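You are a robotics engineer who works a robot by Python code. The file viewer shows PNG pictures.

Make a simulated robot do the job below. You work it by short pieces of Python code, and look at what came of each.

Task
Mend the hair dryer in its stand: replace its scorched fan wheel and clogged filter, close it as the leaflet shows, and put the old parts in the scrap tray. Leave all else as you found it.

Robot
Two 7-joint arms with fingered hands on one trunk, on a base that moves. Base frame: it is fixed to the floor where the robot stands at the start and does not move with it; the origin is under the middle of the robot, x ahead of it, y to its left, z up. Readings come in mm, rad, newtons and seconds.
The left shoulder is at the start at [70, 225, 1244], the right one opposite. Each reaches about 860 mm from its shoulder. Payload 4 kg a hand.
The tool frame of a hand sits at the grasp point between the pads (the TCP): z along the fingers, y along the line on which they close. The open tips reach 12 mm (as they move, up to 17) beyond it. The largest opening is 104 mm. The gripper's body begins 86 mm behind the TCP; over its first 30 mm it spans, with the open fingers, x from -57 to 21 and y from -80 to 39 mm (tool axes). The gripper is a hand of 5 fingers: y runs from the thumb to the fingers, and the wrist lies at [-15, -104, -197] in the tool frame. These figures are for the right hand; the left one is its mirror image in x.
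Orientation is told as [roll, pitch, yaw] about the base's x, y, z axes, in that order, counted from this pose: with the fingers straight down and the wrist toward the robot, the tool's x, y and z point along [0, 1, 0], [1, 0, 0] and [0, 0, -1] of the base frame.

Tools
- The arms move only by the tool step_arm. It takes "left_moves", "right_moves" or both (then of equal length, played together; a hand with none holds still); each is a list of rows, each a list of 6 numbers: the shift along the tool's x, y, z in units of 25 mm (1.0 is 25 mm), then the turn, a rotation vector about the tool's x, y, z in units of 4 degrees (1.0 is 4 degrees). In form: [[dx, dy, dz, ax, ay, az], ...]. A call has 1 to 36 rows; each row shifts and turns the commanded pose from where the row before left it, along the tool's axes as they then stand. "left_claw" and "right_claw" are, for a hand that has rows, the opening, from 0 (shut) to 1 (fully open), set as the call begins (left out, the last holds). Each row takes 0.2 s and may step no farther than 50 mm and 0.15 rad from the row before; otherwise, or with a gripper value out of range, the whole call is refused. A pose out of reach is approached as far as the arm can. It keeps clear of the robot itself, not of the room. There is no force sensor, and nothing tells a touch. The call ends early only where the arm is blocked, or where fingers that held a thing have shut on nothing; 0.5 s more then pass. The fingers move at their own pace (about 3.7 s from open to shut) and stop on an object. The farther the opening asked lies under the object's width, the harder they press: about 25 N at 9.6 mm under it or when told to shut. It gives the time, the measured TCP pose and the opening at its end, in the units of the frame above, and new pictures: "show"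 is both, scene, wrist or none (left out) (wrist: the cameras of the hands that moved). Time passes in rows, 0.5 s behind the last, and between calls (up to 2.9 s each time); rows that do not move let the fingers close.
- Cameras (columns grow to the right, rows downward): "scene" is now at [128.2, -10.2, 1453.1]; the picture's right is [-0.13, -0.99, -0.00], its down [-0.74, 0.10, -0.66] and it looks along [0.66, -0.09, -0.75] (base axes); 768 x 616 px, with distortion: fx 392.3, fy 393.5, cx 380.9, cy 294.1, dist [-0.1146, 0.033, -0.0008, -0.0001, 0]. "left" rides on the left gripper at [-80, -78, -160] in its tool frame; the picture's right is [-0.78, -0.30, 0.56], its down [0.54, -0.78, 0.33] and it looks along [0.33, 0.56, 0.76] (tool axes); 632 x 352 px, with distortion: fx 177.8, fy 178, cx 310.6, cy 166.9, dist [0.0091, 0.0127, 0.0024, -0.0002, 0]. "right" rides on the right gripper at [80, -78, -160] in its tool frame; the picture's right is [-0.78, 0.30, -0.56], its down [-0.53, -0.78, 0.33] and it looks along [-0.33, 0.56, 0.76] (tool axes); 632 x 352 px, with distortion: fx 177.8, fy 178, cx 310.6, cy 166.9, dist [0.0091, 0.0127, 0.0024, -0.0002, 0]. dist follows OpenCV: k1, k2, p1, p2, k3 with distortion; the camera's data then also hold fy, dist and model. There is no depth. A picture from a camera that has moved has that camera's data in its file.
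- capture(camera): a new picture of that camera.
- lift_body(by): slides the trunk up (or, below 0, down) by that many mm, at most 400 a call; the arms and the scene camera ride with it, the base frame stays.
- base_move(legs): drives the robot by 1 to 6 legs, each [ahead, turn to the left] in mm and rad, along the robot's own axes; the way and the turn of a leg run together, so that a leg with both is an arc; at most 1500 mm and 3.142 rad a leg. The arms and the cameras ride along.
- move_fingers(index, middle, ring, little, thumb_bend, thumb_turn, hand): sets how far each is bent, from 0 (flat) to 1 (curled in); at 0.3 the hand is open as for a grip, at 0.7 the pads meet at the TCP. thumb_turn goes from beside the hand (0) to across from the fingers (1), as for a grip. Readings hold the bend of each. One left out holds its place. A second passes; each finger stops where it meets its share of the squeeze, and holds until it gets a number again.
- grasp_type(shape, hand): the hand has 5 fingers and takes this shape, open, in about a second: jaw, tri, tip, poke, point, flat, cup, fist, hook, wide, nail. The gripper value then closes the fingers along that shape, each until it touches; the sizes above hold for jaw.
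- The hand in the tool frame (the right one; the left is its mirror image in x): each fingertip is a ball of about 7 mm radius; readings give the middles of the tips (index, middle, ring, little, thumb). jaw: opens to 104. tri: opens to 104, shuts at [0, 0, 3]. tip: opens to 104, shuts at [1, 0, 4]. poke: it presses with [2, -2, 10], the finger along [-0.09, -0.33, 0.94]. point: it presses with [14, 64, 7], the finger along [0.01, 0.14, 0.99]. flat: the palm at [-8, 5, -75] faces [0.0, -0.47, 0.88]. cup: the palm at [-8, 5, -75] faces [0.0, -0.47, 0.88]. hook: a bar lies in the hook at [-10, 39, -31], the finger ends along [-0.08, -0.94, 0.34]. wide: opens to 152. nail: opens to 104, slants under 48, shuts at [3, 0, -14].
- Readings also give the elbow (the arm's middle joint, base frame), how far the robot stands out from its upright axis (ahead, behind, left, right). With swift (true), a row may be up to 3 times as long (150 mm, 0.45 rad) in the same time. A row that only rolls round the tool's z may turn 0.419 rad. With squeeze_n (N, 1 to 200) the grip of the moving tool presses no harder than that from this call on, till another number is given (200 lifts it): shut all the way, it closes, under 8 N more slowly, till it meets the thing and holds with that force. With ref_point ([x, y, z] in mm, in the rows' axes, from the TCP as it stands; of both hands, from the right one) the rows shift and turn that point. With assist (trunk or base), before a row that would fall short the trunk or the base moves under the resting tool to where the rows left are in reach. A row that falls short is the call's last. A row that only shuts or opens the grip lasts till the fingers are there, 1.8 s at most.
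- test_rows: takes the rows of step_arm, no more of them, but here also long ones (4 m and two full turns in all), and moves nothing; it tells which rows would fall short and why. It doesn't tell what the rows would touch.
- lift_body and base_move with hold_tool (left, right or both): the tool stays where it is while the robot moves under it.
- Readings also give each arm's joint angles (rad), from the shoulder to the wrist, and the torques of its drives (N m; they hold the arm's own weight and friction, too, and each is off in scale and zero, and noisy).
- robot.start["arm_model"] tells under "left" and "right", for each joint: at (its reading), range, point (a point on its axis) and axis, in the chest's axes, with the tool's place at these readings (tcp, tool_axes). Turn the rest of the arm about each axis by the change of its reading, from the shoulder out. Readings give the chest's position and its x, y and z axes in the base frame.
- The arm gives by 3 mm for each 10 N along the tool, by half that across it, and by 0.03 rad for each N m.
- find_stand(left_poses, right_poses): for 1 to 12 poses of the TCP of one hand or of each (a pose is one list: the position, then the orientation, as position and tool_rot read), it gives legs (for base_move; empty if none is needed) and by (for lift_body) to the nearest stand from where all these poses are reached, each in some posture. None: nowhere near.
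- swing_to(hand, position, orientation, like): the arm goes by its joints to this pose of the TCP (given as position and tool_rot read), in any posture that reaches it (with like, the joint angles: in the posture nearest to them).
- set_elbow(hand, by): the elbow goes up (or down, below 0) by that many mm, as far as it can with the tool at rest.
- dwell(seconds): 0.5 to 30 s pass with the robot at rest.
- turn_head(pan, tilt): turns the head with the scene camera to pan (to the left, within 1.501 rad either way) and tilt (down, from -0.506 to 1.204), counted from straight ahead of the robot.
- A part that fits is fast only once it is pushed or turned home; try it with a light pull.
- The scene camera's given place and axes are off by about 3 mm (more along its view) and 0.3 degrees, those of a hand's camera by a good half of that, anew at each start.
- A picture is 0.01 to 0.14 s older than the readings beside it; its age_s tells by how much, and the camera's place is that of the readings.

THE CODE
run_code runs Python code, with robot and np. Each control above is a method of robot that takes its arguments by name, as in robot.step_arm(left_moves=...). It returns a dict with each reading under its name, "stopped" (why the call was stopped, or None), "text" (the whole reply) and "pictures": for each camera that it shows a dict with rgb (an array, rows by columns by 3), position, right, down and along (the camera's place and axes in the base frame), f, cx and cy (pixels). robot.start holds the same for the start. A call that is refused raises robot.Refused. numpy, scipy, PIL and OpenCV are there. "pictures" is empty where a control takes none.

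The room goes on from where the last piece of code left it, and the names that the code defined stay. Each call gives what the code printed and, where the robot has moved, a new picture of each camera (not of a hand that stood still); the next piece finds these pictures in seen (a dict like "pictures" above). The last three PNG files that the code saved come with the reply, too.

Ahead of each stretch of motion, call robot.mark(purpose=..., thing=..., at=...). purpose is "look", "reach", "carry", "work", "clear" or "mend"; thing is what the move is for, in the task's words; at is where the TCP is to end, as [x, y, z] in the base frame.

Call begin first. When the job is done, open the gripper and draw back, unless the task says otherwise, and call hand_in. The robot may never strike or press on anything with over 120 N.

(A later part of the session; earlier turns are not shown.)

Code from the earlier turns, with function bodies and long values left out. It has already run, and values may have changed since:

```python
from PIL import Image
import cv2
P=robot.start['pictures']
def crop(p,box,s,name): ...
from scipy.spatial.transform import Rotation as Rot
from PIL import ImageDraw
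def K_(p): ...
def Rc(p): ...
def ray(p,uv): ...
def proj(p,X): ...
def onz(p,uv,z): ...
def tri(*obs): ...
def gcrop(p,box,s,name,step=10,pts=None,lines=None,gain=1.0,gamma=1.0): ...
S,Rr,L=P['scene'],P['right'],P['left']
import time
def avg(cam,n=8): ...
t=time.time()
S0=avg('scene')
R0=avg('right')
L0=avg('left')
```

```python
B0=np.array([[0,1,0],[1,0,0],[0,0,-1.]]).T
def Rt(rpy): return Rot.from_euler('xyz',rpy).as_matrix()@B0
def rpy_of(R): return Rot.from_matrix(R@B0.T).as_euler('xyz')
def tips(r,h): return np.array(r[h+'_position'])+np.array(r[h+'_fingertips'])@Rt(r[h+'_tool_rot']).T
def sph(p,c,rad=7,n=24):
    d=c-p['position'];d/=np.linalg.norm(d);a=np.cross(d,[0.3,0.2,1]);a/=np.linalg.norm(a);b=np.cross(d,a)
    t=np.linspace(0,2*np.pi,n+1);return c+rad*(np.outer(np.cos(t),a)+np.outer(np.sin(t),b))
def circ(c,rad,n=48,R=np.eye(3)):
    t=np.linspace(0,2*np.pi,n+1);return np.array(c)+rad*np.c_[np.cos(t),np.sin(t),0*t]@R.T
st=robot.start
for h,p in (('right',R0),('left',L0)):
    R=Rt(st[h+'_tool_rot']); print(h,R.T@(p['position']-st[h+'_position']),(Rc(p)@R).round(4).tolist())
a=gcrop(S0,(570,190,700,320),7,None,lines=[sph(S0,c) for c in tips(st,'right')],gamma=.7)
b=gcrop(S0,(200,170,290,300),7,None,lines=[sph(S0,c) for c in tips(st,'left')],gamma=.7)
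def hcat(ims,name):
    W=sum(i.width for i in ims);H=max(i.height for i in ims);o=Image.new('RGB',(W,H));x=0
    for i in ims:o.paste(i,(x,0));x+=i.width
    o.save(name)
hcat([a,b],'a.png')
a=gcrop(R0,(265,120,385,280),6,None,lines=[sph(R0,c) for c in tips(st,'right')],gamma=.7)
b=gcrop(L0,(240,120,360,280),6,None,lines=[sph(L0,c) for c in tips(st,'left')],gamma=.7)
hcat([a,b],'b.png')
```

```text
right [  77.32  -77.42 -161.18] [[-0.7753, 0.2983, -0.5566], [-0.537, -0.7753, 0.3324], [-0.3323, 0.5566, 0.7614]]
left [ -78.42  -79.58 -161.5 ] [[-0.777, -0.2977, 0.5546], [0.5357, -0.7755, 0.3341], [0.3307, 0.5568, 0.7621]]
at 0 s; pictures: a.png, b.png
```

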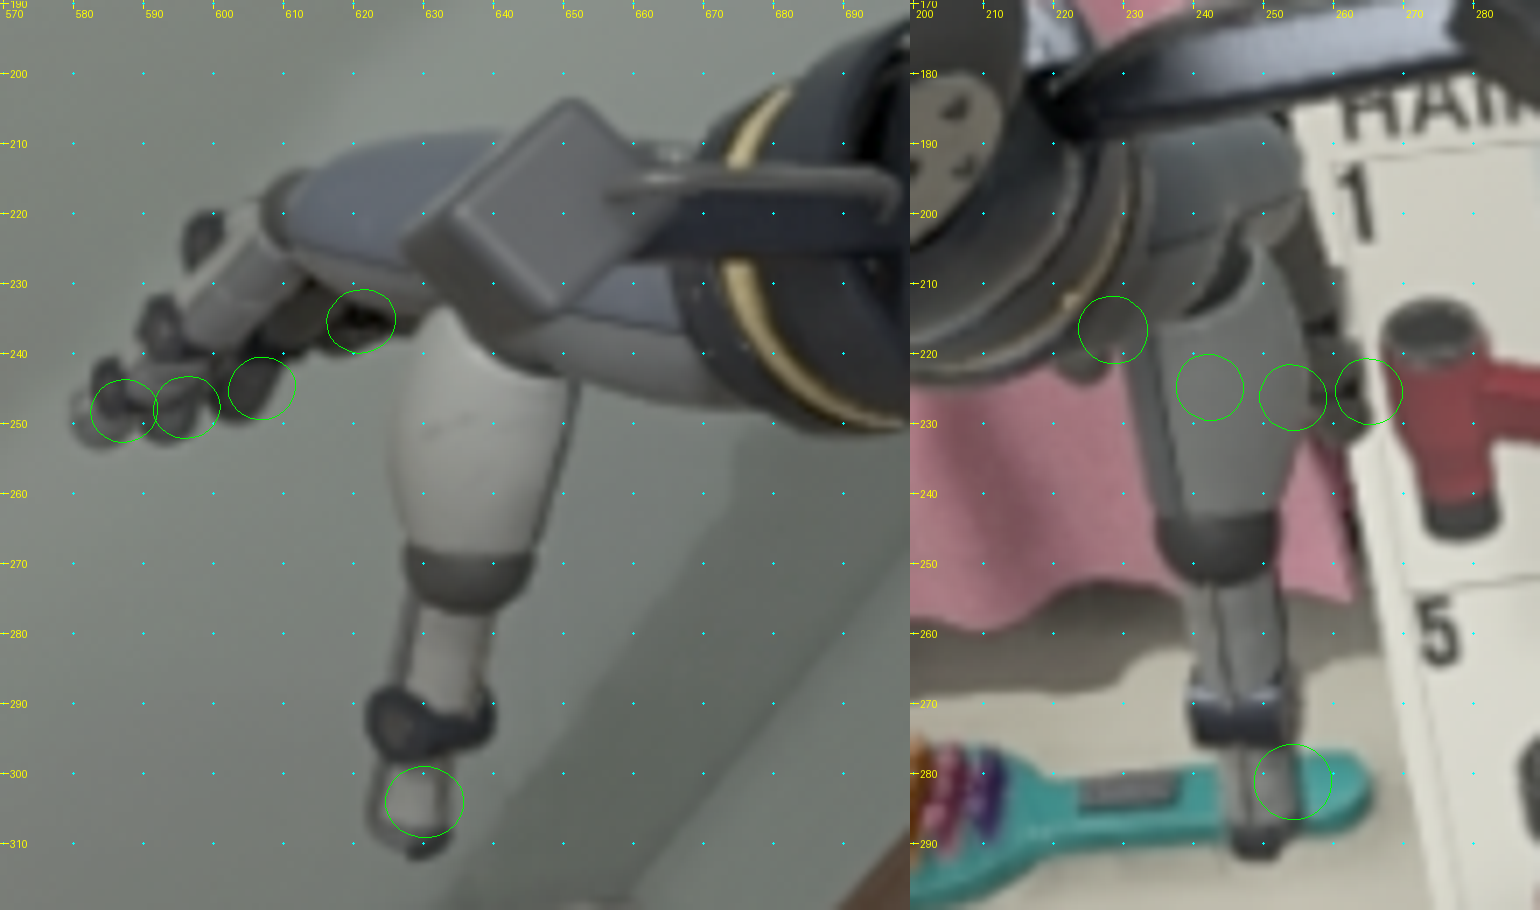

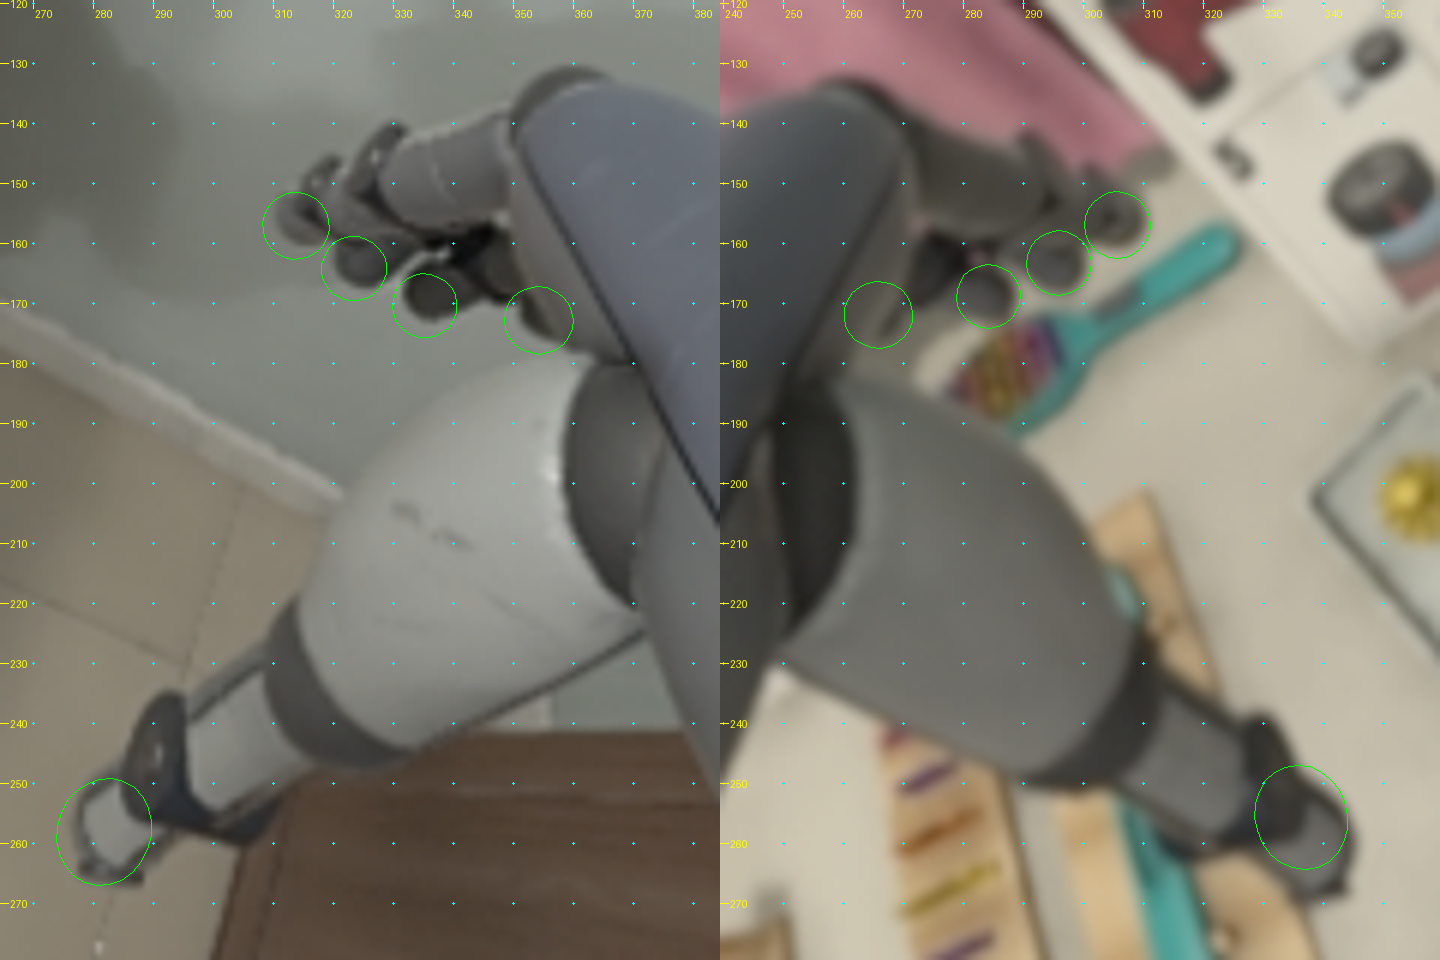

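```python
from scipy.optimize import least_squares
def corr(p,x):
    q=dict(p);R=Rc(p);U,_,Vt=np.linalg.svd(R);R=U@Vt
    q['position']=np.array(p['position'])+R.T@x[:3];R2=Rot.from_rotvec(np.radians(x[3:6])).as_matrix().T@R
    q['right'],q['down'],q['along']=R2;return q
obs={'cap':{'S':(404.2,274.7),'R':(170,49),'L':(468.5,98)},
'standFL':{'S':(384.6,342),'R':(136.5,104),'L':(454.5,165)},
'standFR':{'S':(471.5,329.7),'R':(224.5,152),'L':(573,104)},
'blockFL':{'S':(387.5,326),'R':(139,89),'L':(455,154)},
'scrapBL':{'S':(409.5,354.5),'R':(139,127.5),'L':(498.5,172)},
'scrapFL':{'S':(417.5,390),'R':(101,157),'L':(547,208)},
'scrapFR':{'S':(491,378),'R':(189,195.5)},'scrapBR':{'S':(477.5,344.5),'R':(211.5,164.5)},
'filter':{'S':(285.3,367.1),'L':(377.2,221.5)},'knob':{'S':(271.5,338),'L':(353.6,201.6)},
'leafBL':{'S':(278,314.3),'L':(347.5,178)},'leafTR':{'S':(450,158.5),'R':(309,15)},
'above':{'R':(209.8,69.3),'L':(433,94)},'aboveTR':{'S':(447.5,259.3),'R':(253.3,95.5),'L':(486.5,51.5)},'aboveBR':{'S':(448,269.5),'R':(250,102),'L':(489,60)},
'trayBL':{'S':(249.3,332.5),'L':(336.5,202.5)},'trayBR':{'S':(285,320),'L':(355.5,182.5)},'trayFL':{'S':(266.5,387.5),'L':(374,246)},'trayFR':{'S':(305.5,373),'L':(398,222.5)}}
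raw={'S':S0,'R':R0,'L':L0};names=list(obs)
X0=np.array([tri(*[(raw[c],uv) for c,uv in obs[n].items()])[0] for n in names])
tR,tL=tips(st,'right'),tips(st,'left')
known=[('S',tR[0],(584,249)),('S',tR[1],(593.3,249)),('S',tR[2],(603.8,246)),('S',tR[4],(627.8,306.5)),('S',tL[0],(260.5,229)),('S',tL[4],(248.8,286.5)),('S',tL[3],(224.3,220.5))]
def res(v):
    C={c:corr(raw[c],v[6*i:6*i+6]) for i,c in enumerate('SRL')};X=v[18:].reshape(-1,3);r=[]
    for n,x in zip(names,X):
        for c,uv in obs[n].items(): r+=list((proj(C[c],x)[0]-uv)/0.6)
    for c,x,uv in known: r+=list((proj(C[c],x)[0]-uv)/1.2)
    r+=list(v[:6]/[3,3,5,.3,.3,.3])+list(v[6:12]/[2,2,2,.2,.2,.2])+list(v[12:18]/[2,2,2,.2,.2,.2])
    return np.array(r)
sol=least_squares(res,np.r_[np.zeros(18),X0.ravel()]);v=sol.x
print(sol.cost,v[:18].reshape(3,6))
LM=dict(zip(names,v[18:].reshape(-1,3)))
for n in names: print(n,LM[n])
cS,cR,cL=v[:6].copy(),v[6:12].copy(),v[12:18].copy()
Sc=corr(S0,cS)
zt=750
for uv in [(510,399),(30,466),(455,285)]: print(onz(Sc,uv,zt))
for uv in [(380,560),(437,490),(95,543),(560,350),(615,405),(670,345),(710,560)]: print('floor',onz(Sc,uv,0))
def ortho(p,z,xr,yr,s,name=None,lines=None,step=50,gamma=1.0,gain=1.0):
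    xs=np.arange(xr[1],xr[0],-1/s);ys=np.arange(yr[1],yr[0],-1/s)
    Y,X=np.meshgrid(ys,xs);uv=proj(p,np.c_[X.ravel(),Y.ravel(),np.full(X.size,z)]).astype(np.float32)
    a=cv2.remap(p['rgb'],uv[:,0].reshape(X.shape),uv[:,1].reshape(X.shape),cv2.INTER_CUBIC)
    a=(np.clip(a/255*gain,0,1)**gamma*255).astype(np.uint8)
    im=Image.fromarray(a);d=ImageDraw.Draw(im);T=lambda x,y:((yr[1]-y)*s,(xr[1]-x)*s)
    for x in range(int(-(-xr[0]//step)*step),int(xr[1])+1,step):
        d.text((2,T(x,0)[1]-5),str(x),fill=(255,255,0))
        for y in range(int(-(-yr[0]//step)*step),int(yr[1])+1,step):
            u,w=T(x,y);d.ellipse([u-1,w-1,u+1,w+1],fill=(0,255,255));d.text((u-8,2),str(y),fill=(255,255,0))
    for Ln in (lines or []): d.line([T(q[0],q[1]) for q in Ln],fill=(0,255,0))
    if name: im.save(name)
    return im
ortho(Sc,zt,(400,850),(-350,300),2,'a.png')
```

```text
15.65596550071687 [[ 3.16 -2.51  2.6   0.23  0.22  0.31]
 [-0.95  0.83 -1.57  0.03 -0.08 -0.01]
 [ 0.64  0.08  2.33 -0.05 -0.09  0.11]]
cap [ 645.41 -128.81  924.69]
standFL [603.21 -86.53 768.99]
standFR [ 608.72 -277.56  771.96]
blockFL [611.4  -91.63 813.41]
scrapBL [ 554.6  -128.65  783.25]
scrapFL [ 476.89 -131.2   782.97]
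scrapFR [ 479.18 -276.55  785.69]
scrapBR [ 558.73 -273.05  786.1 ]
filter [565.62 121.62 774.93]
knob [634.4  150.38 784.8 ]
leafBL [714.13 142.42 764.59]
leafTR [ 874.84 -265.22 1028.96]
above [ 751.66 -142.27  829.38]
aboveTR [ 761.55 -253.41  838.24]
aboveBR [ 752.06 -254.9   818.29]
trayBL [657.61 199.26 781.25]
trayBR [679.87 122.63 783.69]
trayFL [518.94 154.88 783.17]
trayFR [543.48  79.98 780.35]
[ 446.47 -313.66  750.  ]
[421.89 602.08 750.  ]
[ 761.14 -283.98  750.  ]
floor [294.41 -32.02   0.  ]
floor [ 482.44 -259.59    0.  ]
floor [441.89 915.2    0.  ]
floor [ 977.55 -944.53   -0.  ]
floor [  683.32 -1063.17     0.  ]
floor [  918.67 -1493.21     0.  ]
floor [  111.04 -1104.07     0.  ]
at 0 s; pictures: a.png
```

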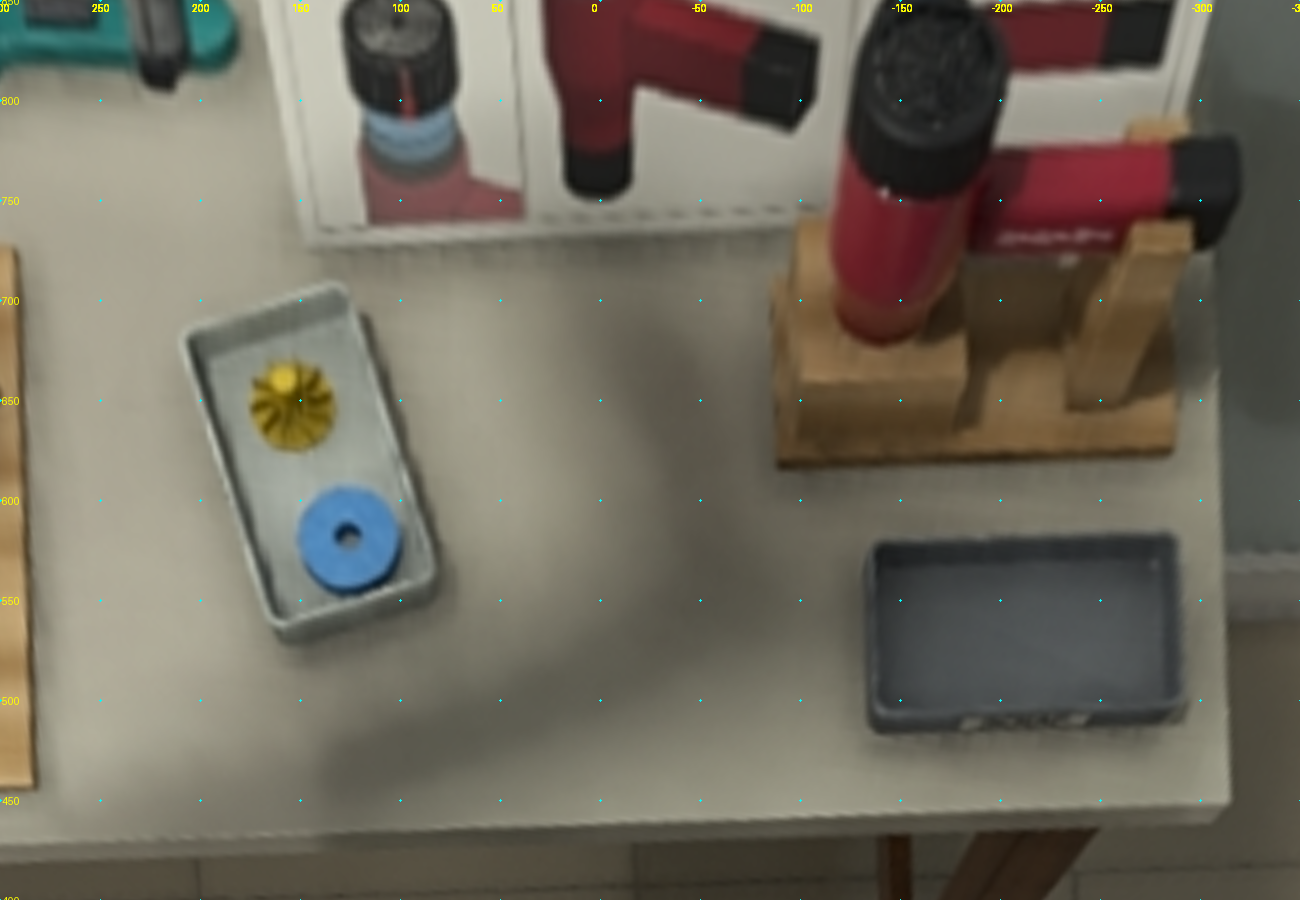

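```python
AM=st['arm_model']
def fk(h,q,full=False):
    m=AM[h];R=np.eye(3);t=np.zeros(3);pts=[]
    for i in range(7):
        a=np.array(m['axis'][i]);a/=np.linalg.norm(a);p=np.array(m['point'][i]);pts.append(R@p+t)
        Ri=Rot.from_rotvec(a*(q[i]-m['at'][i])).as_matrix();t=t+R@(p-Ri@p);R=R@Ri
    P_=R@m['tcp']+t;Ro=R@np.array(m['tool_axes']).T
    return (P_,Ro,np.array(pts)) if full else (P_,Ro)
def ik_best(h,p,R,chest,hd,n=25):
    Rz=Rot.from_euler('z',hd).as_matrix();pc=Rz.T@(np.array(p)-chest);Rcx=Rz.T@R
    rg=np.array(AM[h]['range']);mid=rg.mean(1);hw=(rg[:,1]-rg[:,0])/2;rng=np.random.default_rng(0);out=[]
    for k in range(n):
        q0=np.array(AM[h]['at']) if k==0 else mid+hw*rng.uniform(-.8,.8,7)
        def f(q):
            a,b=fk(h,q);return np.r_[(a-pc),200*Rot.from_matrix(b@Rcx.T).as_rotvec(),3*((q-mid)/hw)**3]
        s=least_squares(f,q0,bounds=(rg[:,0],rg[:,1]),max_nfev=60)
        if np.linalg.norm(s.fun[:6])<1: out.append((min(np.r_[s.x-rg[:,0],rg[:,1]-s.x]),s.x,Rz@fk(h,s.x,True)[2][3]+chest))
    return max(out,key=lambda o:o[0]) if out else None
poses={'dryer':(645,-129,915),'scrap':(518,-200,780),'park':(600,-20,780),'fan':(634,150,785),'filt':(566,122,778)}
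for chest,hd in (((0,0,1243),0),((108,19,1143),.35)):
  for yaw in (60,85):
    print(chest,hd,yaw)
    for n,p in poses.items():
        print('  ',n,ik_best('right',p,Rt([0,0,np.radians(yaw)]),np.array(chest),hd,2))
for yaw in (1.05,1.5):
    print(robot.find_stand(right_poses=[list(p)+[0,0,yaw] for p in poses.values()])['text'])
```

```text
(0, 0, 1243) 0 60
   dryer (np.float64(0.4631354491364412), array([ 1.38,  0.58, -1.65,  1.19, -1.3 ,  0.76,  2.54]), array([ 351.17, -388.83, 1186.14]))
   scrap (np.float64(0.49816537494434376), array([ 0.67,  0.82, -1.08,  1.51, -1.76,  0.76,  2.5 ]), array([ 224.81, -454.86, 1063.17]))
   park (np.float64(0.30421093740341076), array([ 1.29,  0.29, -2.01,  1.09, -1.27,  0.37,  2.7 ]), array([ 376.47, -301.9 , 1146.6 ]))
   fan None
   filt (np.float64(0.4165121969172704), array([ 0.93,  0.02, -1.34,  0.97,  1.01, -0.73, -0.15]), array([ 336.53, -210.48, 1048.34]))
(0, 0, 1243) 0 85
   dryer (np.float64(0.8409090964599191), array([ 1.29,  0.44, -1.43,  0.88, -1.17,  1.14,  1.92]), array([ 365.72, -347.42, 1161.21]))
   scrap (np.float64(1.0881607789930354), array([ 0.89,  0.77, -1.32,  1.31, -1.33,  0.92,  1.88]), array([ 267.78, -440.61, 1089.62]))
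   park (np.float64(0.6112489098158627), array([ 1.05,  0.21, -1.4 ,  0.79, -1.35,  0.91,  1.95]), array([ 354.41, -274.42, 1082.38]))
   fan None
   filt (np.float64(0.31955788543001823), array([ 1.05, -0.08, -1.48,  0.66, -1.45,  0.81,  2.15]), array([ 354.35, -178.13, 1081.45]))
(108, 19, 1143) 0.35 60
   dryer (np.float64(0.28233746091025536), array([-0.42,  2.28, -0.13,  2.07, -0.27,  0.21,  2.06]), array([ 435.58, -368.49, 1330.27]))
   scrap (np.float64(0.25558738343347764), array([ 0.17,  1.81, -1.03,  2.26,  1.04, -0.13,  0.12]), array([ 361.97, -473.28, 1205.62]))
   park (np.float64(0.41954603551978975), array([ 0.67,  1.12, -1.08,  2.09,  0.91, -0.82,  0.29]), array([ 449.46, -404.2 , 1024.19]))
   fan (np.float64(0.7542527172278872), array([ 0.98,  0.62, -1.3 ,  1.76,  0.82, -0.98,  0.46]), array([ 532.14, -252.19,  991.33]))
   filt (np.float64(0.49854270604163675), array([ 0.81,  0.69, -1.23,  2.01,  0.65, -1.08,  0.57]), array([ 503.04, -285.56,  964.6 ]))
(108, 19, 1143) 0.35 85
   dryer (np.float64(0.6201784186108141), array([ 1.18,  1.41, -1.24,  1.89, -1.2 ,  1.05,  2.36]), array([ 425.64, -448.05, 1122.24]))
   scrap (np.float64(0.39166563006577837), array([-0.04,  1.78, -0.75,  2.12, -0.85,  0.39,  1.74]), array([ 377.98, -468.48, 1197.77]))
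   park (np.float64(0.3200651264582217), array([ 0.84,  1.12, -1.22,  1.94, -1.7 ,  0.79,  2.68]), array([ 467.35, -396.14, 1040.91]))
   fan (np.float64(0.0134942128470259), array([ 1.85,  0.33, -2.55,  1.61, -0.26,  0.11,  2.07]), array([ 573.21, -151.59, 1213.72]))
   filt (np.float64(0.6202109400554123), array([ 1.07,  0.75, -1.49,  1.89,  1.12, -0.8 ,  0.03]), array([ 534.17, -288.14, 1022.39]))
legs: [[0.0, 0.464], [167.7, 0.0], [0.0, -0.464]]
by: 0.0
legs: [[0.0, 0.785], [212.1, 0.0], [0.0, -0.785]]
by: 0.0
at 0 s; pictures: scene
```

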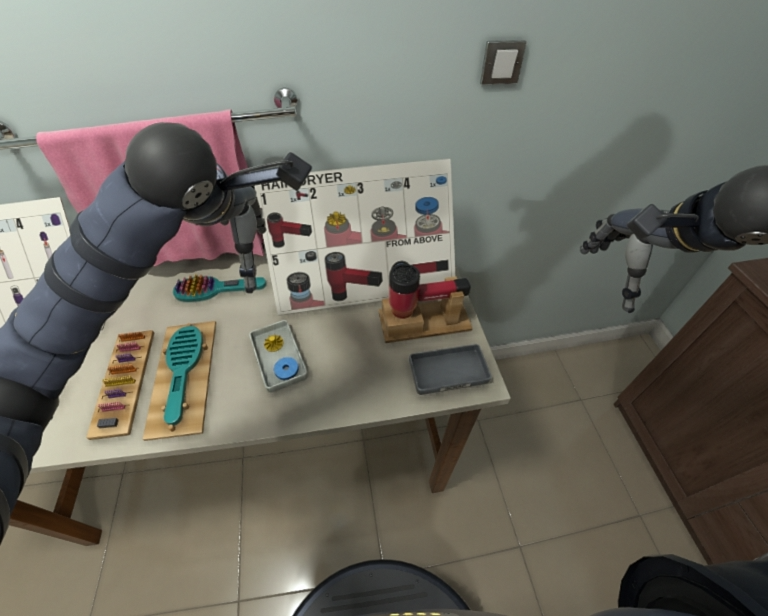

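```python
LOG=[]
def rec(r,tag=''):
    global cur
    cur={k:v for k,v in r.items() if k!='pictures'};LOG.append((tag,cur));return r
def brief(r=None,h='right'):
    r=r or cur
    print('t',r['time_s'],'stopped',r['stopped'],'pos',r[h+'_position'],'rot',r[h+'_tool_rot'],'w',r[h+'_width'],r[h+'_shape'])
    print(' tips',r[h+'_fingertips'],'bend',r[h+'_bend']);print(' q',r[h+'_joint angles'],'tau',r[h+'_joint torques'],'elbow',r[h+'_elbow'],'chest',r['chest position'])
V={'0':dict(S=S0,R=R0,L=L0,r={k:v for k,v in st.items() if k!='pictures'})}
def snap(tag,n=3,left=True):
    V[tag]=dict(S=avg('scene',n),R=avg('right',n),r=cur)
    if left: V[tag]['L']=avg('left',n)
    return V[tag]
robot.mark(purpose='reach',thing='cap of the hair dryer',at=[645,-129,915])
r=rec(robot.base_move(legs=[[100,0.42]]),'base');print(r['text'])
snap('1')
for h,c in (('right','R'),('left','L')):
    p=V['1'][c];R=Rt(cur[h+'_tool_rot']); print(h,R.T@(p['position']-cur[h+'_position']),(Rc(p)@R).round(4).tolist())
```

```text
time_s: 2.1
left_position: [557.2, 343.9, 1090.5]
left_tool_rot: [-0.002, 0.003, 0.418]
left_width: 103.6
left_shape: jaw
left_bend: [0.3, 0.3, 0.3, 0.3, 0.3, 0.97]
left_fingertips: [[-5.8, 57.4, 2.6], [10.9, 59.3, 3.7], [27.8, 59.7, -0.7], [43.1, 57.4, -19.4], [0.2, -58.4, 2.2]]
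left_joint angles: [1.056, 0.44, -0.78, 1.951, 0.63, -1.894, 0.911]
left_joint torques: [13.51, -0.59, 5.6, 0.94, -0.56, 0.6, 0.04]
left_elbow: [267.7, 483.0, 1110.6]
right_position: [689.8, -148.2, 1059.3]
right_tool_rot: [0.001, 0.0, 0.418]
right_width: 103.9
right_shape: jaw
right_bend: [0.3, 0.3, 0.3, 0.3, 0.3, 0.97]
right_fingertips: [[6.4, 57.8, 2.8], [-10.7, 58.9, 4.4], [-27.9, 58.6, 0.1], [-43.2, 57.2, -19.4], [0.4, -59.0, 1.9]]
right_joint angles: [-0.281, 2.487, -0.305, 2.108, 1.243, -0.115, 1.197]
right_joint torques: [7.74, 9.52, 3.57, -3.42, -0.06, 0.22, 0.05]
right_elbow: [420.0, -306.4, 1487.6]
trunk travel left (down, up): [-739.0, 201.0]
robot x, y, heading: [101.9, 20.5, 0.415]
stands out: [627.0, 270.0, 429.0, 500.0]
chest position: [97.1, 22.4, 1243.6]
chest axes: [[0.9139, 0.406, -0.0008], [-0.406, 0.9139, -0.0004], [0.0006, 0.0007, 1.0]]
head pan, tilt: [-0.129, 0.843]
right [  80.1   -76.76 -161.62] [[-0.775, 0.297, -0.558], [-0.5356, -0.7772, 0.3303], [-0.3356, 0.5547, 0.7614]]
left [ -78.58  -79.01 -160.81] [[-0.776, -0.2935, 0.5584], [0.5339, -0.777, 0.3336], [0.3359, 0.557, 0.7596]]
at 2 s; pictures: scene, right, left
```

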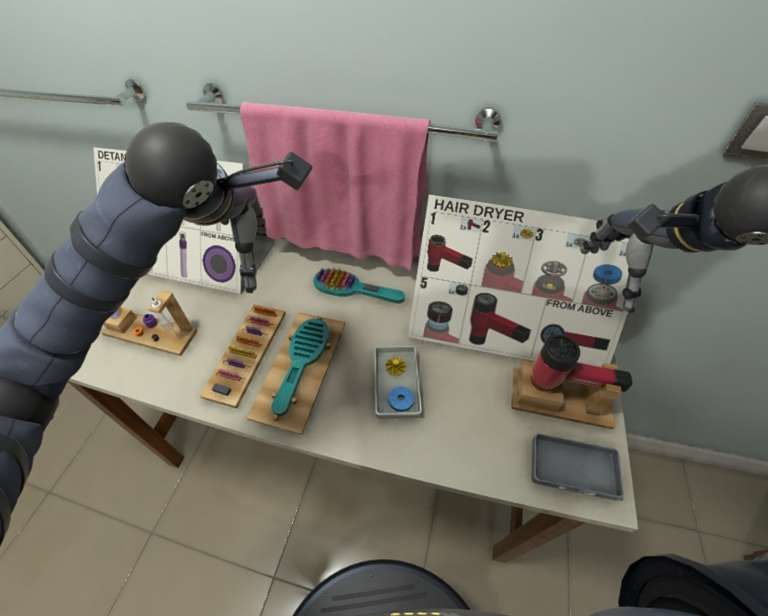

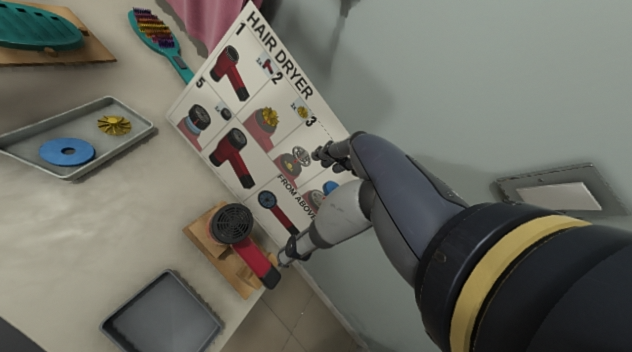

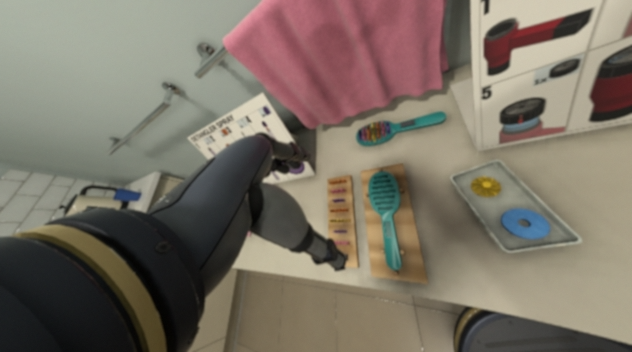

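```python
for t in '01':
    s=V[t]['S']
    for c in 'RL':
        p=V[t][c];print(t,c,Rc(s)@(p['position']-s['position']),np.degrees(Rot.from_matrix(Rc(s)@Rc(p).T).as_rotvec()), p['position'],s['position'],s['along'][2],s['right'][2])
CAL={'S':cS,'R':cR,'L':cL};DV={}
def cam(t,c): return corr(V[t][c],CAL[c]+DV.get((t,c),0))
def around(p,X,half,size,lines=None,pts=None,gamma=.7,gain=1.0,step=10):
    uv=proj(p,X)[0];d=(np.array(X)-p['position'])@p['along'];hp=int(half*p['f']/d)+1;s=max(1,int(size/(2*hp)))
    u,v=int(uv[0]),int(uv[1]);return gcrop(p,(u-hp,v-hp,u+hp,v+hp),s,None,step=step,lines=lines,pts=pts,gamma=gamma,gain=gain)
def grid(ims,name,nc=3):
    w=max(i.width for i in ims);h=max(i.height for i in ims);o=Image.new('RGB',(w*min(nc,len(ims)),h*(-(-len(ims)//nc))))
    for k,i in enumerate(ims):o.paste(i,((k%nc)*w,(k//nc)*h))
    o.save(name)
c=LM['cap']
grid([around(cam(t,k),c-[0,0,15],55,500,lines=[circ(c,29),circ(c-[0,0,25],29)],gamma=.55) for t in '01' for k in 'SRL'],'a.png')
ls=[circ(LM['filter'],25),circ(LM['knob'],6),circ(LM['knob']-[0,0,16],21)]
grid([around(cam(t,k),(LM['filter']+LM['knob'])/2,90,520,lines=ls) for t,k in (('0','S'),('0','L'),('1','S'),('1','R'),('1','L'))],'b.png')
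```

```text
0 R [270.13 -73.34 376.82] [ -8.79  13.04 -41.08] [ 396.1 -317.5 1220.4] [ 128.2  -10.2 1453.1] -0.7469 -0.0001
0 L [ -83.51 -117.73  374.48] [-13.59 -21.27  29.22] [ 473.1   29.1 1251.7] [ 128.2  -10.2 1453.1] -0.7469 -0.0001
1 R [267.91 -73.23 375.79] [ -8.92  13.11 -41.04] [ 587.2 -106.3 1221. ] [ 219.1   64.  1453. ] -0.7473 0.0005
1 L [ -84.47 -117.36  373.69] [-13.54 -21.39  29.14] [ 517.2  240.5 1251.7] [ 219.1   64.  1453. ] -0.7473 0.0005
at 2 s; pictures: a.png, b.png
```

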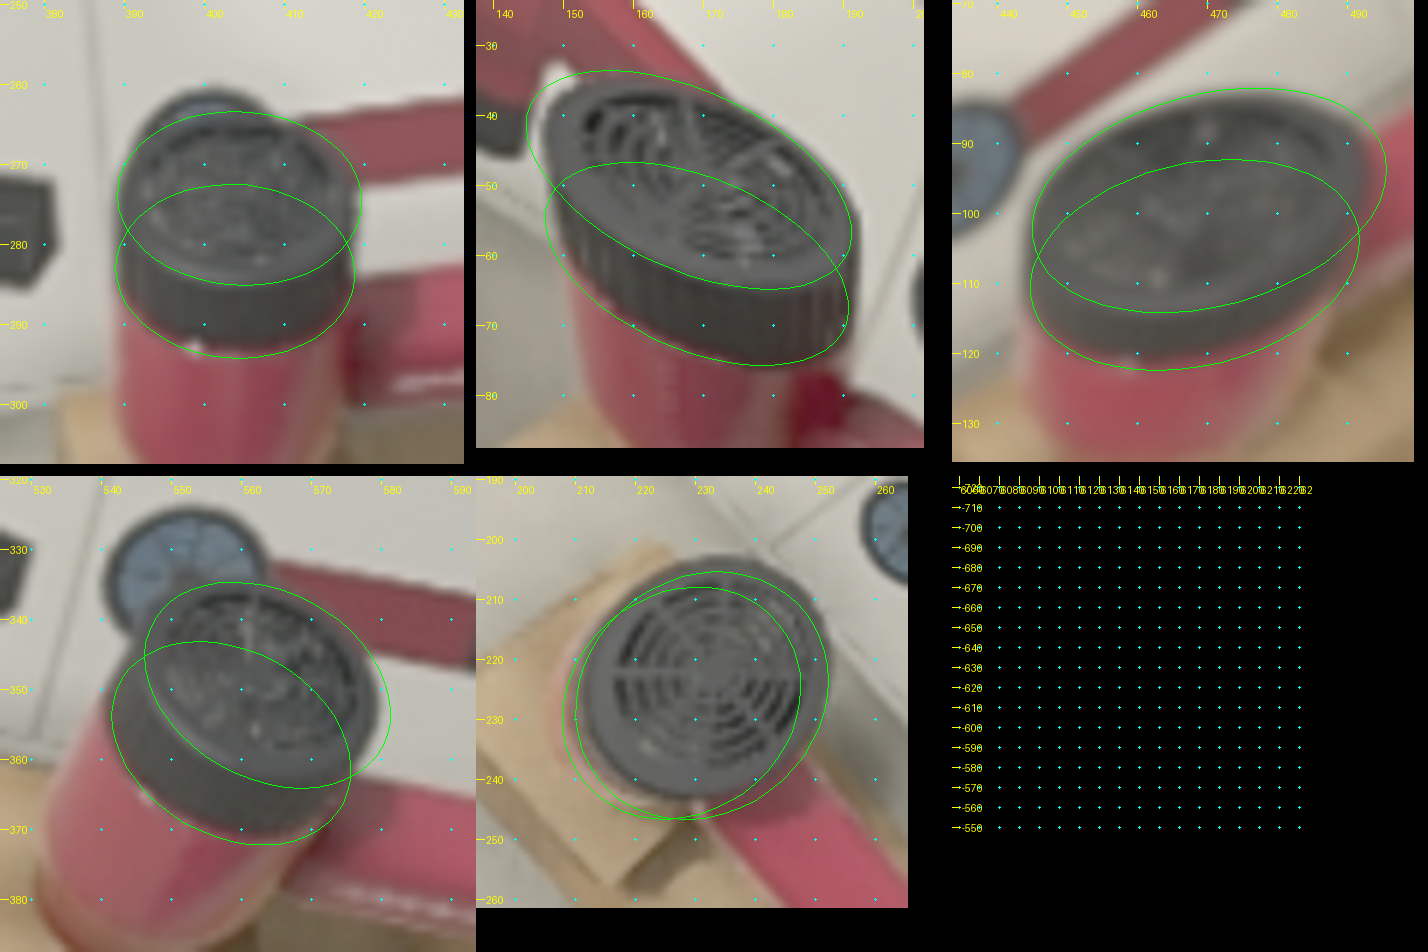

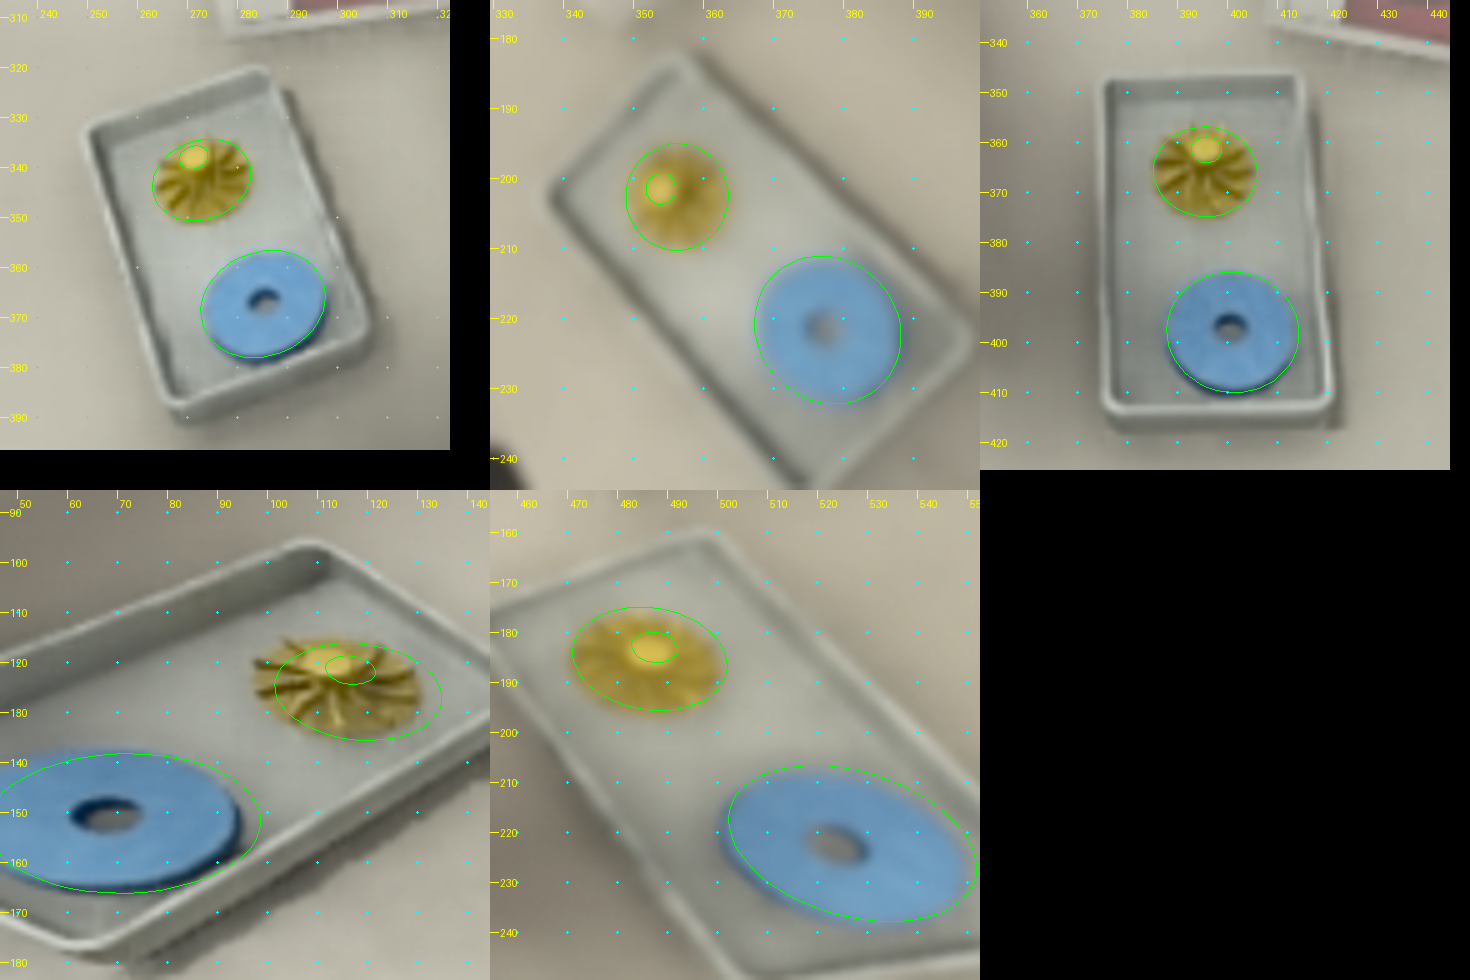

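```python
def fproj(p,X):
    c=(np.atleast_2d(X)-p['position'])@Rc(p).T;x=c[:,0]/c[:,2];y=c[:,1]/c[:,2];k1,k2,p1,p2,k3=p['dist'];r2=x*x+y*y;d=1+k1*r2+k2*r2*r2
    return np.c_[p['f']*(x*d+2*p1*x*y+p2*(r2+2*x*x))+p['cx'],p['fy']*(y*d+p1*(r2+2*y*y)+2*p2*x*y)+p['cy']]
proj=lambda p,X: fproj(p,np.array(X,float))
def patch(p,c,e1,e2,half,s=1.0):
    g=np.arange(-half,half+1e-6,1/s);A,B=np.meshgrid(g,g);X=c+np.outer(A.ravel(),e1)+np.outer(B.ravel(),e2)
    if ((X-p['position'])@p['along']).min()<30: return None
    uv=fproj(p,X).astype(np.float32);H,W=p['rgb'].shape[:2]
    if uv[:,0].min()<0 or uv[:,1].min()<0 or uv[:,0].max()>W-1 or uv[:,1].max()>H-1: return None
    return cv2.remap(p['f32'].astype(np.float32),uv[:,0].reshape(A.shape),uv[:,1].reshape(A.shape),cv2.INTER_CUBIC)
pp=np.array([LM[n] for n in ('leafBL','leafTR','above','aboveTR','aboveBR')]);lc=pp.mean(0);ln=np.linalg.svd(pp-lc)[2][2];ln*=np.sign(ln[2]);print(ln)
def onplane(p,uv,c,n):
    o,d=ray(p,uv);return o+d*((c-o)@n)/(d@n)
FE=[] # ref view, uv, kind
for uv in [(445,205),(467,209),(490,213),(514,216),(434,218),(474,225),(486,227),(526,234),(540,236),(436,245),(466,260),(432,266),(502,261),(553,270),(549,285),(423,283),(460,290),(439,311),(485,302),(522,333),(477,337),(435,327)]: FE.append((('1','S'),uv,'leaf'))
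for uv in [(395,185),(408,184),(440,180),(427,205),(427,223),(396,243),(414,241),(432,239),(441,265)]: FE.append((('0','S'),uv,'leaf'))
FE.append((('1','S'),(400.5,397),'flat'));FE.append((('1','S'),(395.5,365.5),'flat'));FE.append((('1','S'),(392,296),'flat'));FE.append((('1','S'),(310,338),'flat'))
FE.append((('0','R'),(209.8,69.3),'leaf'))
FX=np.array([onplane(cam(*f[0]),f[1],lc,ln) if f[2]=='leaf' else onz(cam(*f[0]),f[1],778) for f in FE])
def basis(n):
    e1=np.cross([0,0,1.],n) if abs(n[2])<.99 else np.array([0,-1.,0]);e1/=np.linalg.norm(e1);return e1,np.cross(e1,n)
def match_view(t,c,srch=9,half=20,thr=.88):
    p=cam(t,c);out={}
    for i,f in enumerate(FE):
        if f[0]==(t,c): out[i]=np.array(f[1],float);continue
        n=ln if f[2]=='leaf' else np.array([0,0,1.]);e1,e2=basis(n);pr=cam(*f[0]);X=onplane(pr,f[1],FX[i],n)
        hf=half if f[2]=='leaf' else 26
        a=patch(pr,X,e1,e2,hf);b=patch(p,X,e1,e2,hf+srch)
        if a is None or b is None: continue
        vd=(p['position']-X);vd/=np.linalg.norm(vd)
        if vd@n<.3: continue
        a=cv2.GaussianBlur(a,(0,0),1.2);b=cv2.GaussianBlur(b,(0,0),1.2)
        m=cv2.matchTemplate(b,a,cv2.TM_CCOEFF_NORMED);y,x=np.unravel_index(m.argmax(),m.shape)
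        if m.max()<thr or min(x,y)==0 or max(x,y)==2*srch: continue
        g=np.array([m[y,x+1]-m[y,x-1],m[y+1,x]-m[y-1,x]])/2;hxy=(m[y+1,x+1]+m[y-1,x-1]-m[y+1,x-1]-m[y-1,x+1])/4
        Hs=np.array([[m[y,x+1]+m[y,x-1]-2*m[y,x],hxy],[hxy,m[y+1,x]+m[y-1,x]-2*m[y,x]]]);d=np.clip(-np.linalg.solve(Hs,g),-1,1)
        out[i]=fproj(p,X+e1*(x+d[0]-srch)+e2*(y+d[1]-srch))[0]
    return out
OB={}
from scipy.sparse import lil_matrix
def BA(verbose=True):
    global FX,ln,lc
    keys=list(OB);nk=len(keys);nf=len(FE);isl=np.array([f[2]=='leaf' for f in FE])
    arr={k:(np.array(list(OB[k]),int),np.array(list(OB[k].values())).reshape(-1,2)) for k in keys};FX0=FX.copy()
    def unpack(v): return {c:v[6*i:6*i+6] for i,c in enumerate('SRL')},v[18:18+6*nk].reshape(nk,6),v[18+6*nk:-3].reshape(nf,3),v[-3:]
    def f(v,det=False):
        C,D,X,pl=unpack(v);r=[]
        for k,d in zip(keys,D):
            p=corr(V[k[0]][k[1]],C[k[1]]+d);idx,uv=arr[k]
            e=(fproj(p,X[idx])-uv)
            if det and len(idx): print(k,len(idx),'rms',np.sqrt((e**2).mean()).round(2),d)
            r.append((e/np.where(isl[idx],.25,.7)[:,None]).ravel())
            if k==('0','S'): r.append(((fproj(p,np.array([x for _,x,_ in known]))-np.array([u for _,_,u in known]))/2.0).ravel())
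        r+=[C['S']/[3,3,5,.3,.3,.3],C['R']/[1.7,1.7,2.5,.17,.17,.17],C['L']/[1.7,1.7,2.5,.17,.17,.17],(D/[.6,.6,.6,.08,.08,.08]).ravel()]
        r.append((X[isl,0]-(pl[0]+pl[1]*X[isl,1]/100+pl[2]*(X[isl,2]-900)/100))/.3);r.append(((X-FX0)/100).ravel())
        return np.concatenate(r)
    pl=np.linalg.lstsq(np.c_[np.ones(isl.sum()),FX[isl,1]/100,(FX[isl,2]-900)/100],FX[isl,0],rcond=None)[0]
    v0=np.r_[CAL['S'],CAL['R'],CAL['L'],np.array([DV.get(k,np.zeros(6)) for k in keys]).ravel(),FX.ravel(),pl]
    s=least_squares(f,v0,loss='soft_l1',f_scale=2,x_scale='jac',max_nfev=25)
    C,D,X,pl=unpack(s.x);CAL.update(C);DV.update(dict(zip(keys,D)));FX=X.copy()
    ln=np.array([-1,pl[1]/100,pl[2]/100]);ln/=np.linalg.norm(ln);lc=np.array([pl[0],0,900])
    if verbose: f(s.x,True);print(s.cost,CAL,pl)
for it in range(2):
    for t in '01':
        for c in 'SRL': OB[(t,c)]=match_view(t,c)
    BA(it==1)
print(FX[-5:])
```

```text
[-0.86 -0.01  0.51]
('0', 'S') 28 rms 0.04 [ 0.16 -0.05 -0.    0.01  0.01  0.03]
('0', 'R') 9 rms 0.05 [-0.34 -0.15 -0.13  0.03 -0.05 -0.01]
('0', 'L') 26 rms 0.11 [-0.1   0.09  0.09 -0.05 -0.04 -0.02]
('1', 'S') 31 rms 0.06 [-0.03 -0.05 -0.01  0.   -0.01 -0.01]
('1', 'R') 25 rms 0.22 [ 0.31  0.29  0.1  -0.06  0.06  0.01]
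('1', 'L') 6 rms 0.06 [ 0.13 -0.06  0.01  0.    0.01 -0.01]
26.554621146586317 {'S': array([ 3.59, -2.52, -0.52,  0.14,  0.09,  0.22]), 'R': array([-0.19,  1.19, -0.52, -0.16,  0.05,  0.03]), 'L': array([ 0.27,  0.27,  1.99, -0.25, -0.11, -0.14])} [795.13  -4.25  57.91]
[[ 565.35  123.32  773.49]
 [ 631.05  150.59  771.74]
 [ 812.73  208.22  767.63]
 [ 641.41  340.91  777.21]
 [ 756.32 -142.2   822.57]]
at 2 s; pictures: none, as the robot has not moved
```

```python
from scipy.ndimage import map_coordinates
def edge_pts(p,c,rad,arc=None,win=2.5,n=48,minmag=4,R=np.eye(3),chan=None,sign=0):
    # arc: (a0,a1) degrees relative to the direction toward the camera
    az=np.arctan2(p['position'][1]-c[1],p['position'][0]-c[0]);a0,a1=arc or (0,360)
    t=az+np.radians(np.arange(a0,a1+1e-6,360/n));U=np.c_[np.cos(t),np.sin(t),0*t]@R.T;T=np.c_[-np.sin(t),np.cos(t),0*t]@R.T
    uv=fproj(p,c+rad*U);tg=fproj(p,c+rad*U+.1*T)-uv;nr=np.c_[tg[:,1],-tg[:,0]];nr/=np.linalg.norm(nr,axis=1)[:,None]
    nr*=np.sign(((fproj(p,c+(rad+.1)*U)-uv)*nr).sum(1))[:,None]
    s=np.arange(-win-.5,win+.51,.1);Q=(uv[:,None]+s[None,:,None]*nr[:,None]).astype(np.float32)
    I=cv2.remap(cv2.GaussianBlur(p['f32'].astype(np.float32),(0,0),.5),Q[...,0],Q[...,1],cv2.INTER_CUBIC)
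    G=I[:,10:]-I[:,:-10];M=np.linalg.norm(G,axis=2) if chan is None else G@np.array(chan,float);sc=s[5:-5];out=[]
    for i in range(len(t)):
        k=M[i].argmax()
        if 0<k<len(sc)-1 and M[i,k]>minmag:
            w=np.clip(M[i]-.75*M[i,k],0,None)*(abs(sc-sc[k])<1.2);out.append(uv[i]+nr[i]*(w@sc/w.sum()))
    return np.array(out).reshape(-1,2)
def rays(p,uv):
    n=cv2.undistortPointsIter(np.array(uv,float).reshape(-1,1,2),K_(p),np.array(p['dist'],float),None,None,(3,100,1e-9))[:,0]
    return np.c_[n,np.ones(len(n))]@Rc(p)
def circ_res(p,uv,c,rad):
    D=rays(p,uv);X=p['position']+D*((c[2]-p['position'][2])/D[:,2])[:,None];d=X-c;U=d/np.linalg.norm(d,axis=1)[:,None]
    T=np.c_[-U[:,1],U[:,0],0*U[:,0]];q=fproj(p,c+rad*U);tg=fproj(p,c+rad*U+.1*T)-q;nr=np.c_[tg[:,1],-tg[:,0]];nr/=np.linalg.norm(nr,axis=1)[:,None]
    return ((uv-q)*nr).sum(1)
def fitm(items,x0,sig=None,wins=(2.5,1.5,1.2),verbose=True):
    # items: (picture, fn(x)->(centre,radius), arc, chan)
    x0=np.array(x0,float);x=x0.copy();sig=np.full(len(x),20.) if sig is None else np.array(sig,float)
    for w in wins:
        E=[edge_pts(p,*fn(x),arc=arc,win=w,chan=ch) for p,fn,arc,ch in items]
        f=lambda v:np.concatenate([circ_res(it[0],e,*it[1](v))/.5 for it,e in zip(items,E) if len(e)]+[np.repeat((v-x0)/sig/3,9)])
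        x=least_squares(f,x,loss='cauchy',f_scale=.7).x
    if verbose: print(x,[(len(e),float(np.median(abs(circ_res(it[0],e,*it[1](x)))).round(2))) for it,e in zip(items,E) if len(e)])
    return x
A=np.array
top=lambda x:(A(x[:3]),x[3]);bot=lambda x:(A([x[0],x[1],x[4]]),x[3])
items=[(cam('1','R'),top,(60,300),None),(cam('0','R'),top,(100,260),None),(cam('0','L'),top,(100,260),None),(cam('1','S'),top,(90,170),None),(cam('0','S'),top,(90,150),None)]+[(cam(*k),bot,(-80,80),None) for k in (('0','S'),('0','R'),('0','L'),('1','S'))]
cap=fitm(items,[647,-130,923,28.5,899],wins=(3.5,2,1.3))
vs=(('0','S'),('0','L'),('1','S'),('1','R'),('1','L'))
nf=fitm([(cam(*k),top,(95,265),[1,0,-1]) for k in vs]+[(cam(*k),top,(-60,60),[0,-.5,-1]) for k in vs if k[1]!='L']+[(cam(*k),bot,(-70,70),[1,0,0]) for k in vs],[565.3,123.3,774,24.5,768])
kn=fitm([(cam(*k),top,(-130,130),[-1,-1,0]) for k in vs],[632,150.6,786,6])
fb=fitm([(cam(*k),top,(-110,110),[-.5,0,1]) for k in vs],[632,150.6,768,20.5])
grid([around(cam(*k),cap[:3]-[0,0,15],45,500,lines=[circ(*top(cap)),circ(*bot(cap))],gamma=.55) for k in (('0','S'),('0','R'),('0','L'),('1','S'),('1','R'))],'a.png')
ls=[circ(*top(nf)),circ(*bot(nf)),circ(*top(kn)),circ(*top(fb))]
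grid([around(cam(t,k),(LM['filter']+LM['knob'])/2,80,520,lines=ls) for t,k in vs],'b.png')
```

```text
[ 651.4  -129.27  917.42   29.66  893.85] [(33, 0.14), (18, 0.27), (21, 0.47), (10, 0.14), (8, 0.3), (22, 0.21), (22, 0.21), (22, 0.28), (21, 0.13)]
[564.36 122.71 774.17  24.26 763.89] [(23, 0.09), (23, 0.25), (23, 0.09), (23, 0.1), (23, 0.08), (17, 0.08), (17, 0.14), (17, 0.19), (19, 0.18), (16, 0.69), (19, 0.15), (18, 0.18), (19, 0.54)]
[632.82 151.82 783.64   5.62] [(35, 0.04), (35, 0.06), (35, 0.13), (34, 0.12), (35, 0.13)]
[632.95 151.54 764.4   20.45] [(30, 0.11), (30, 0.21), (30, 0.05), (30, 0.17), (30, 0.09)]
at 2 s; pictures: a.png, b.png
```

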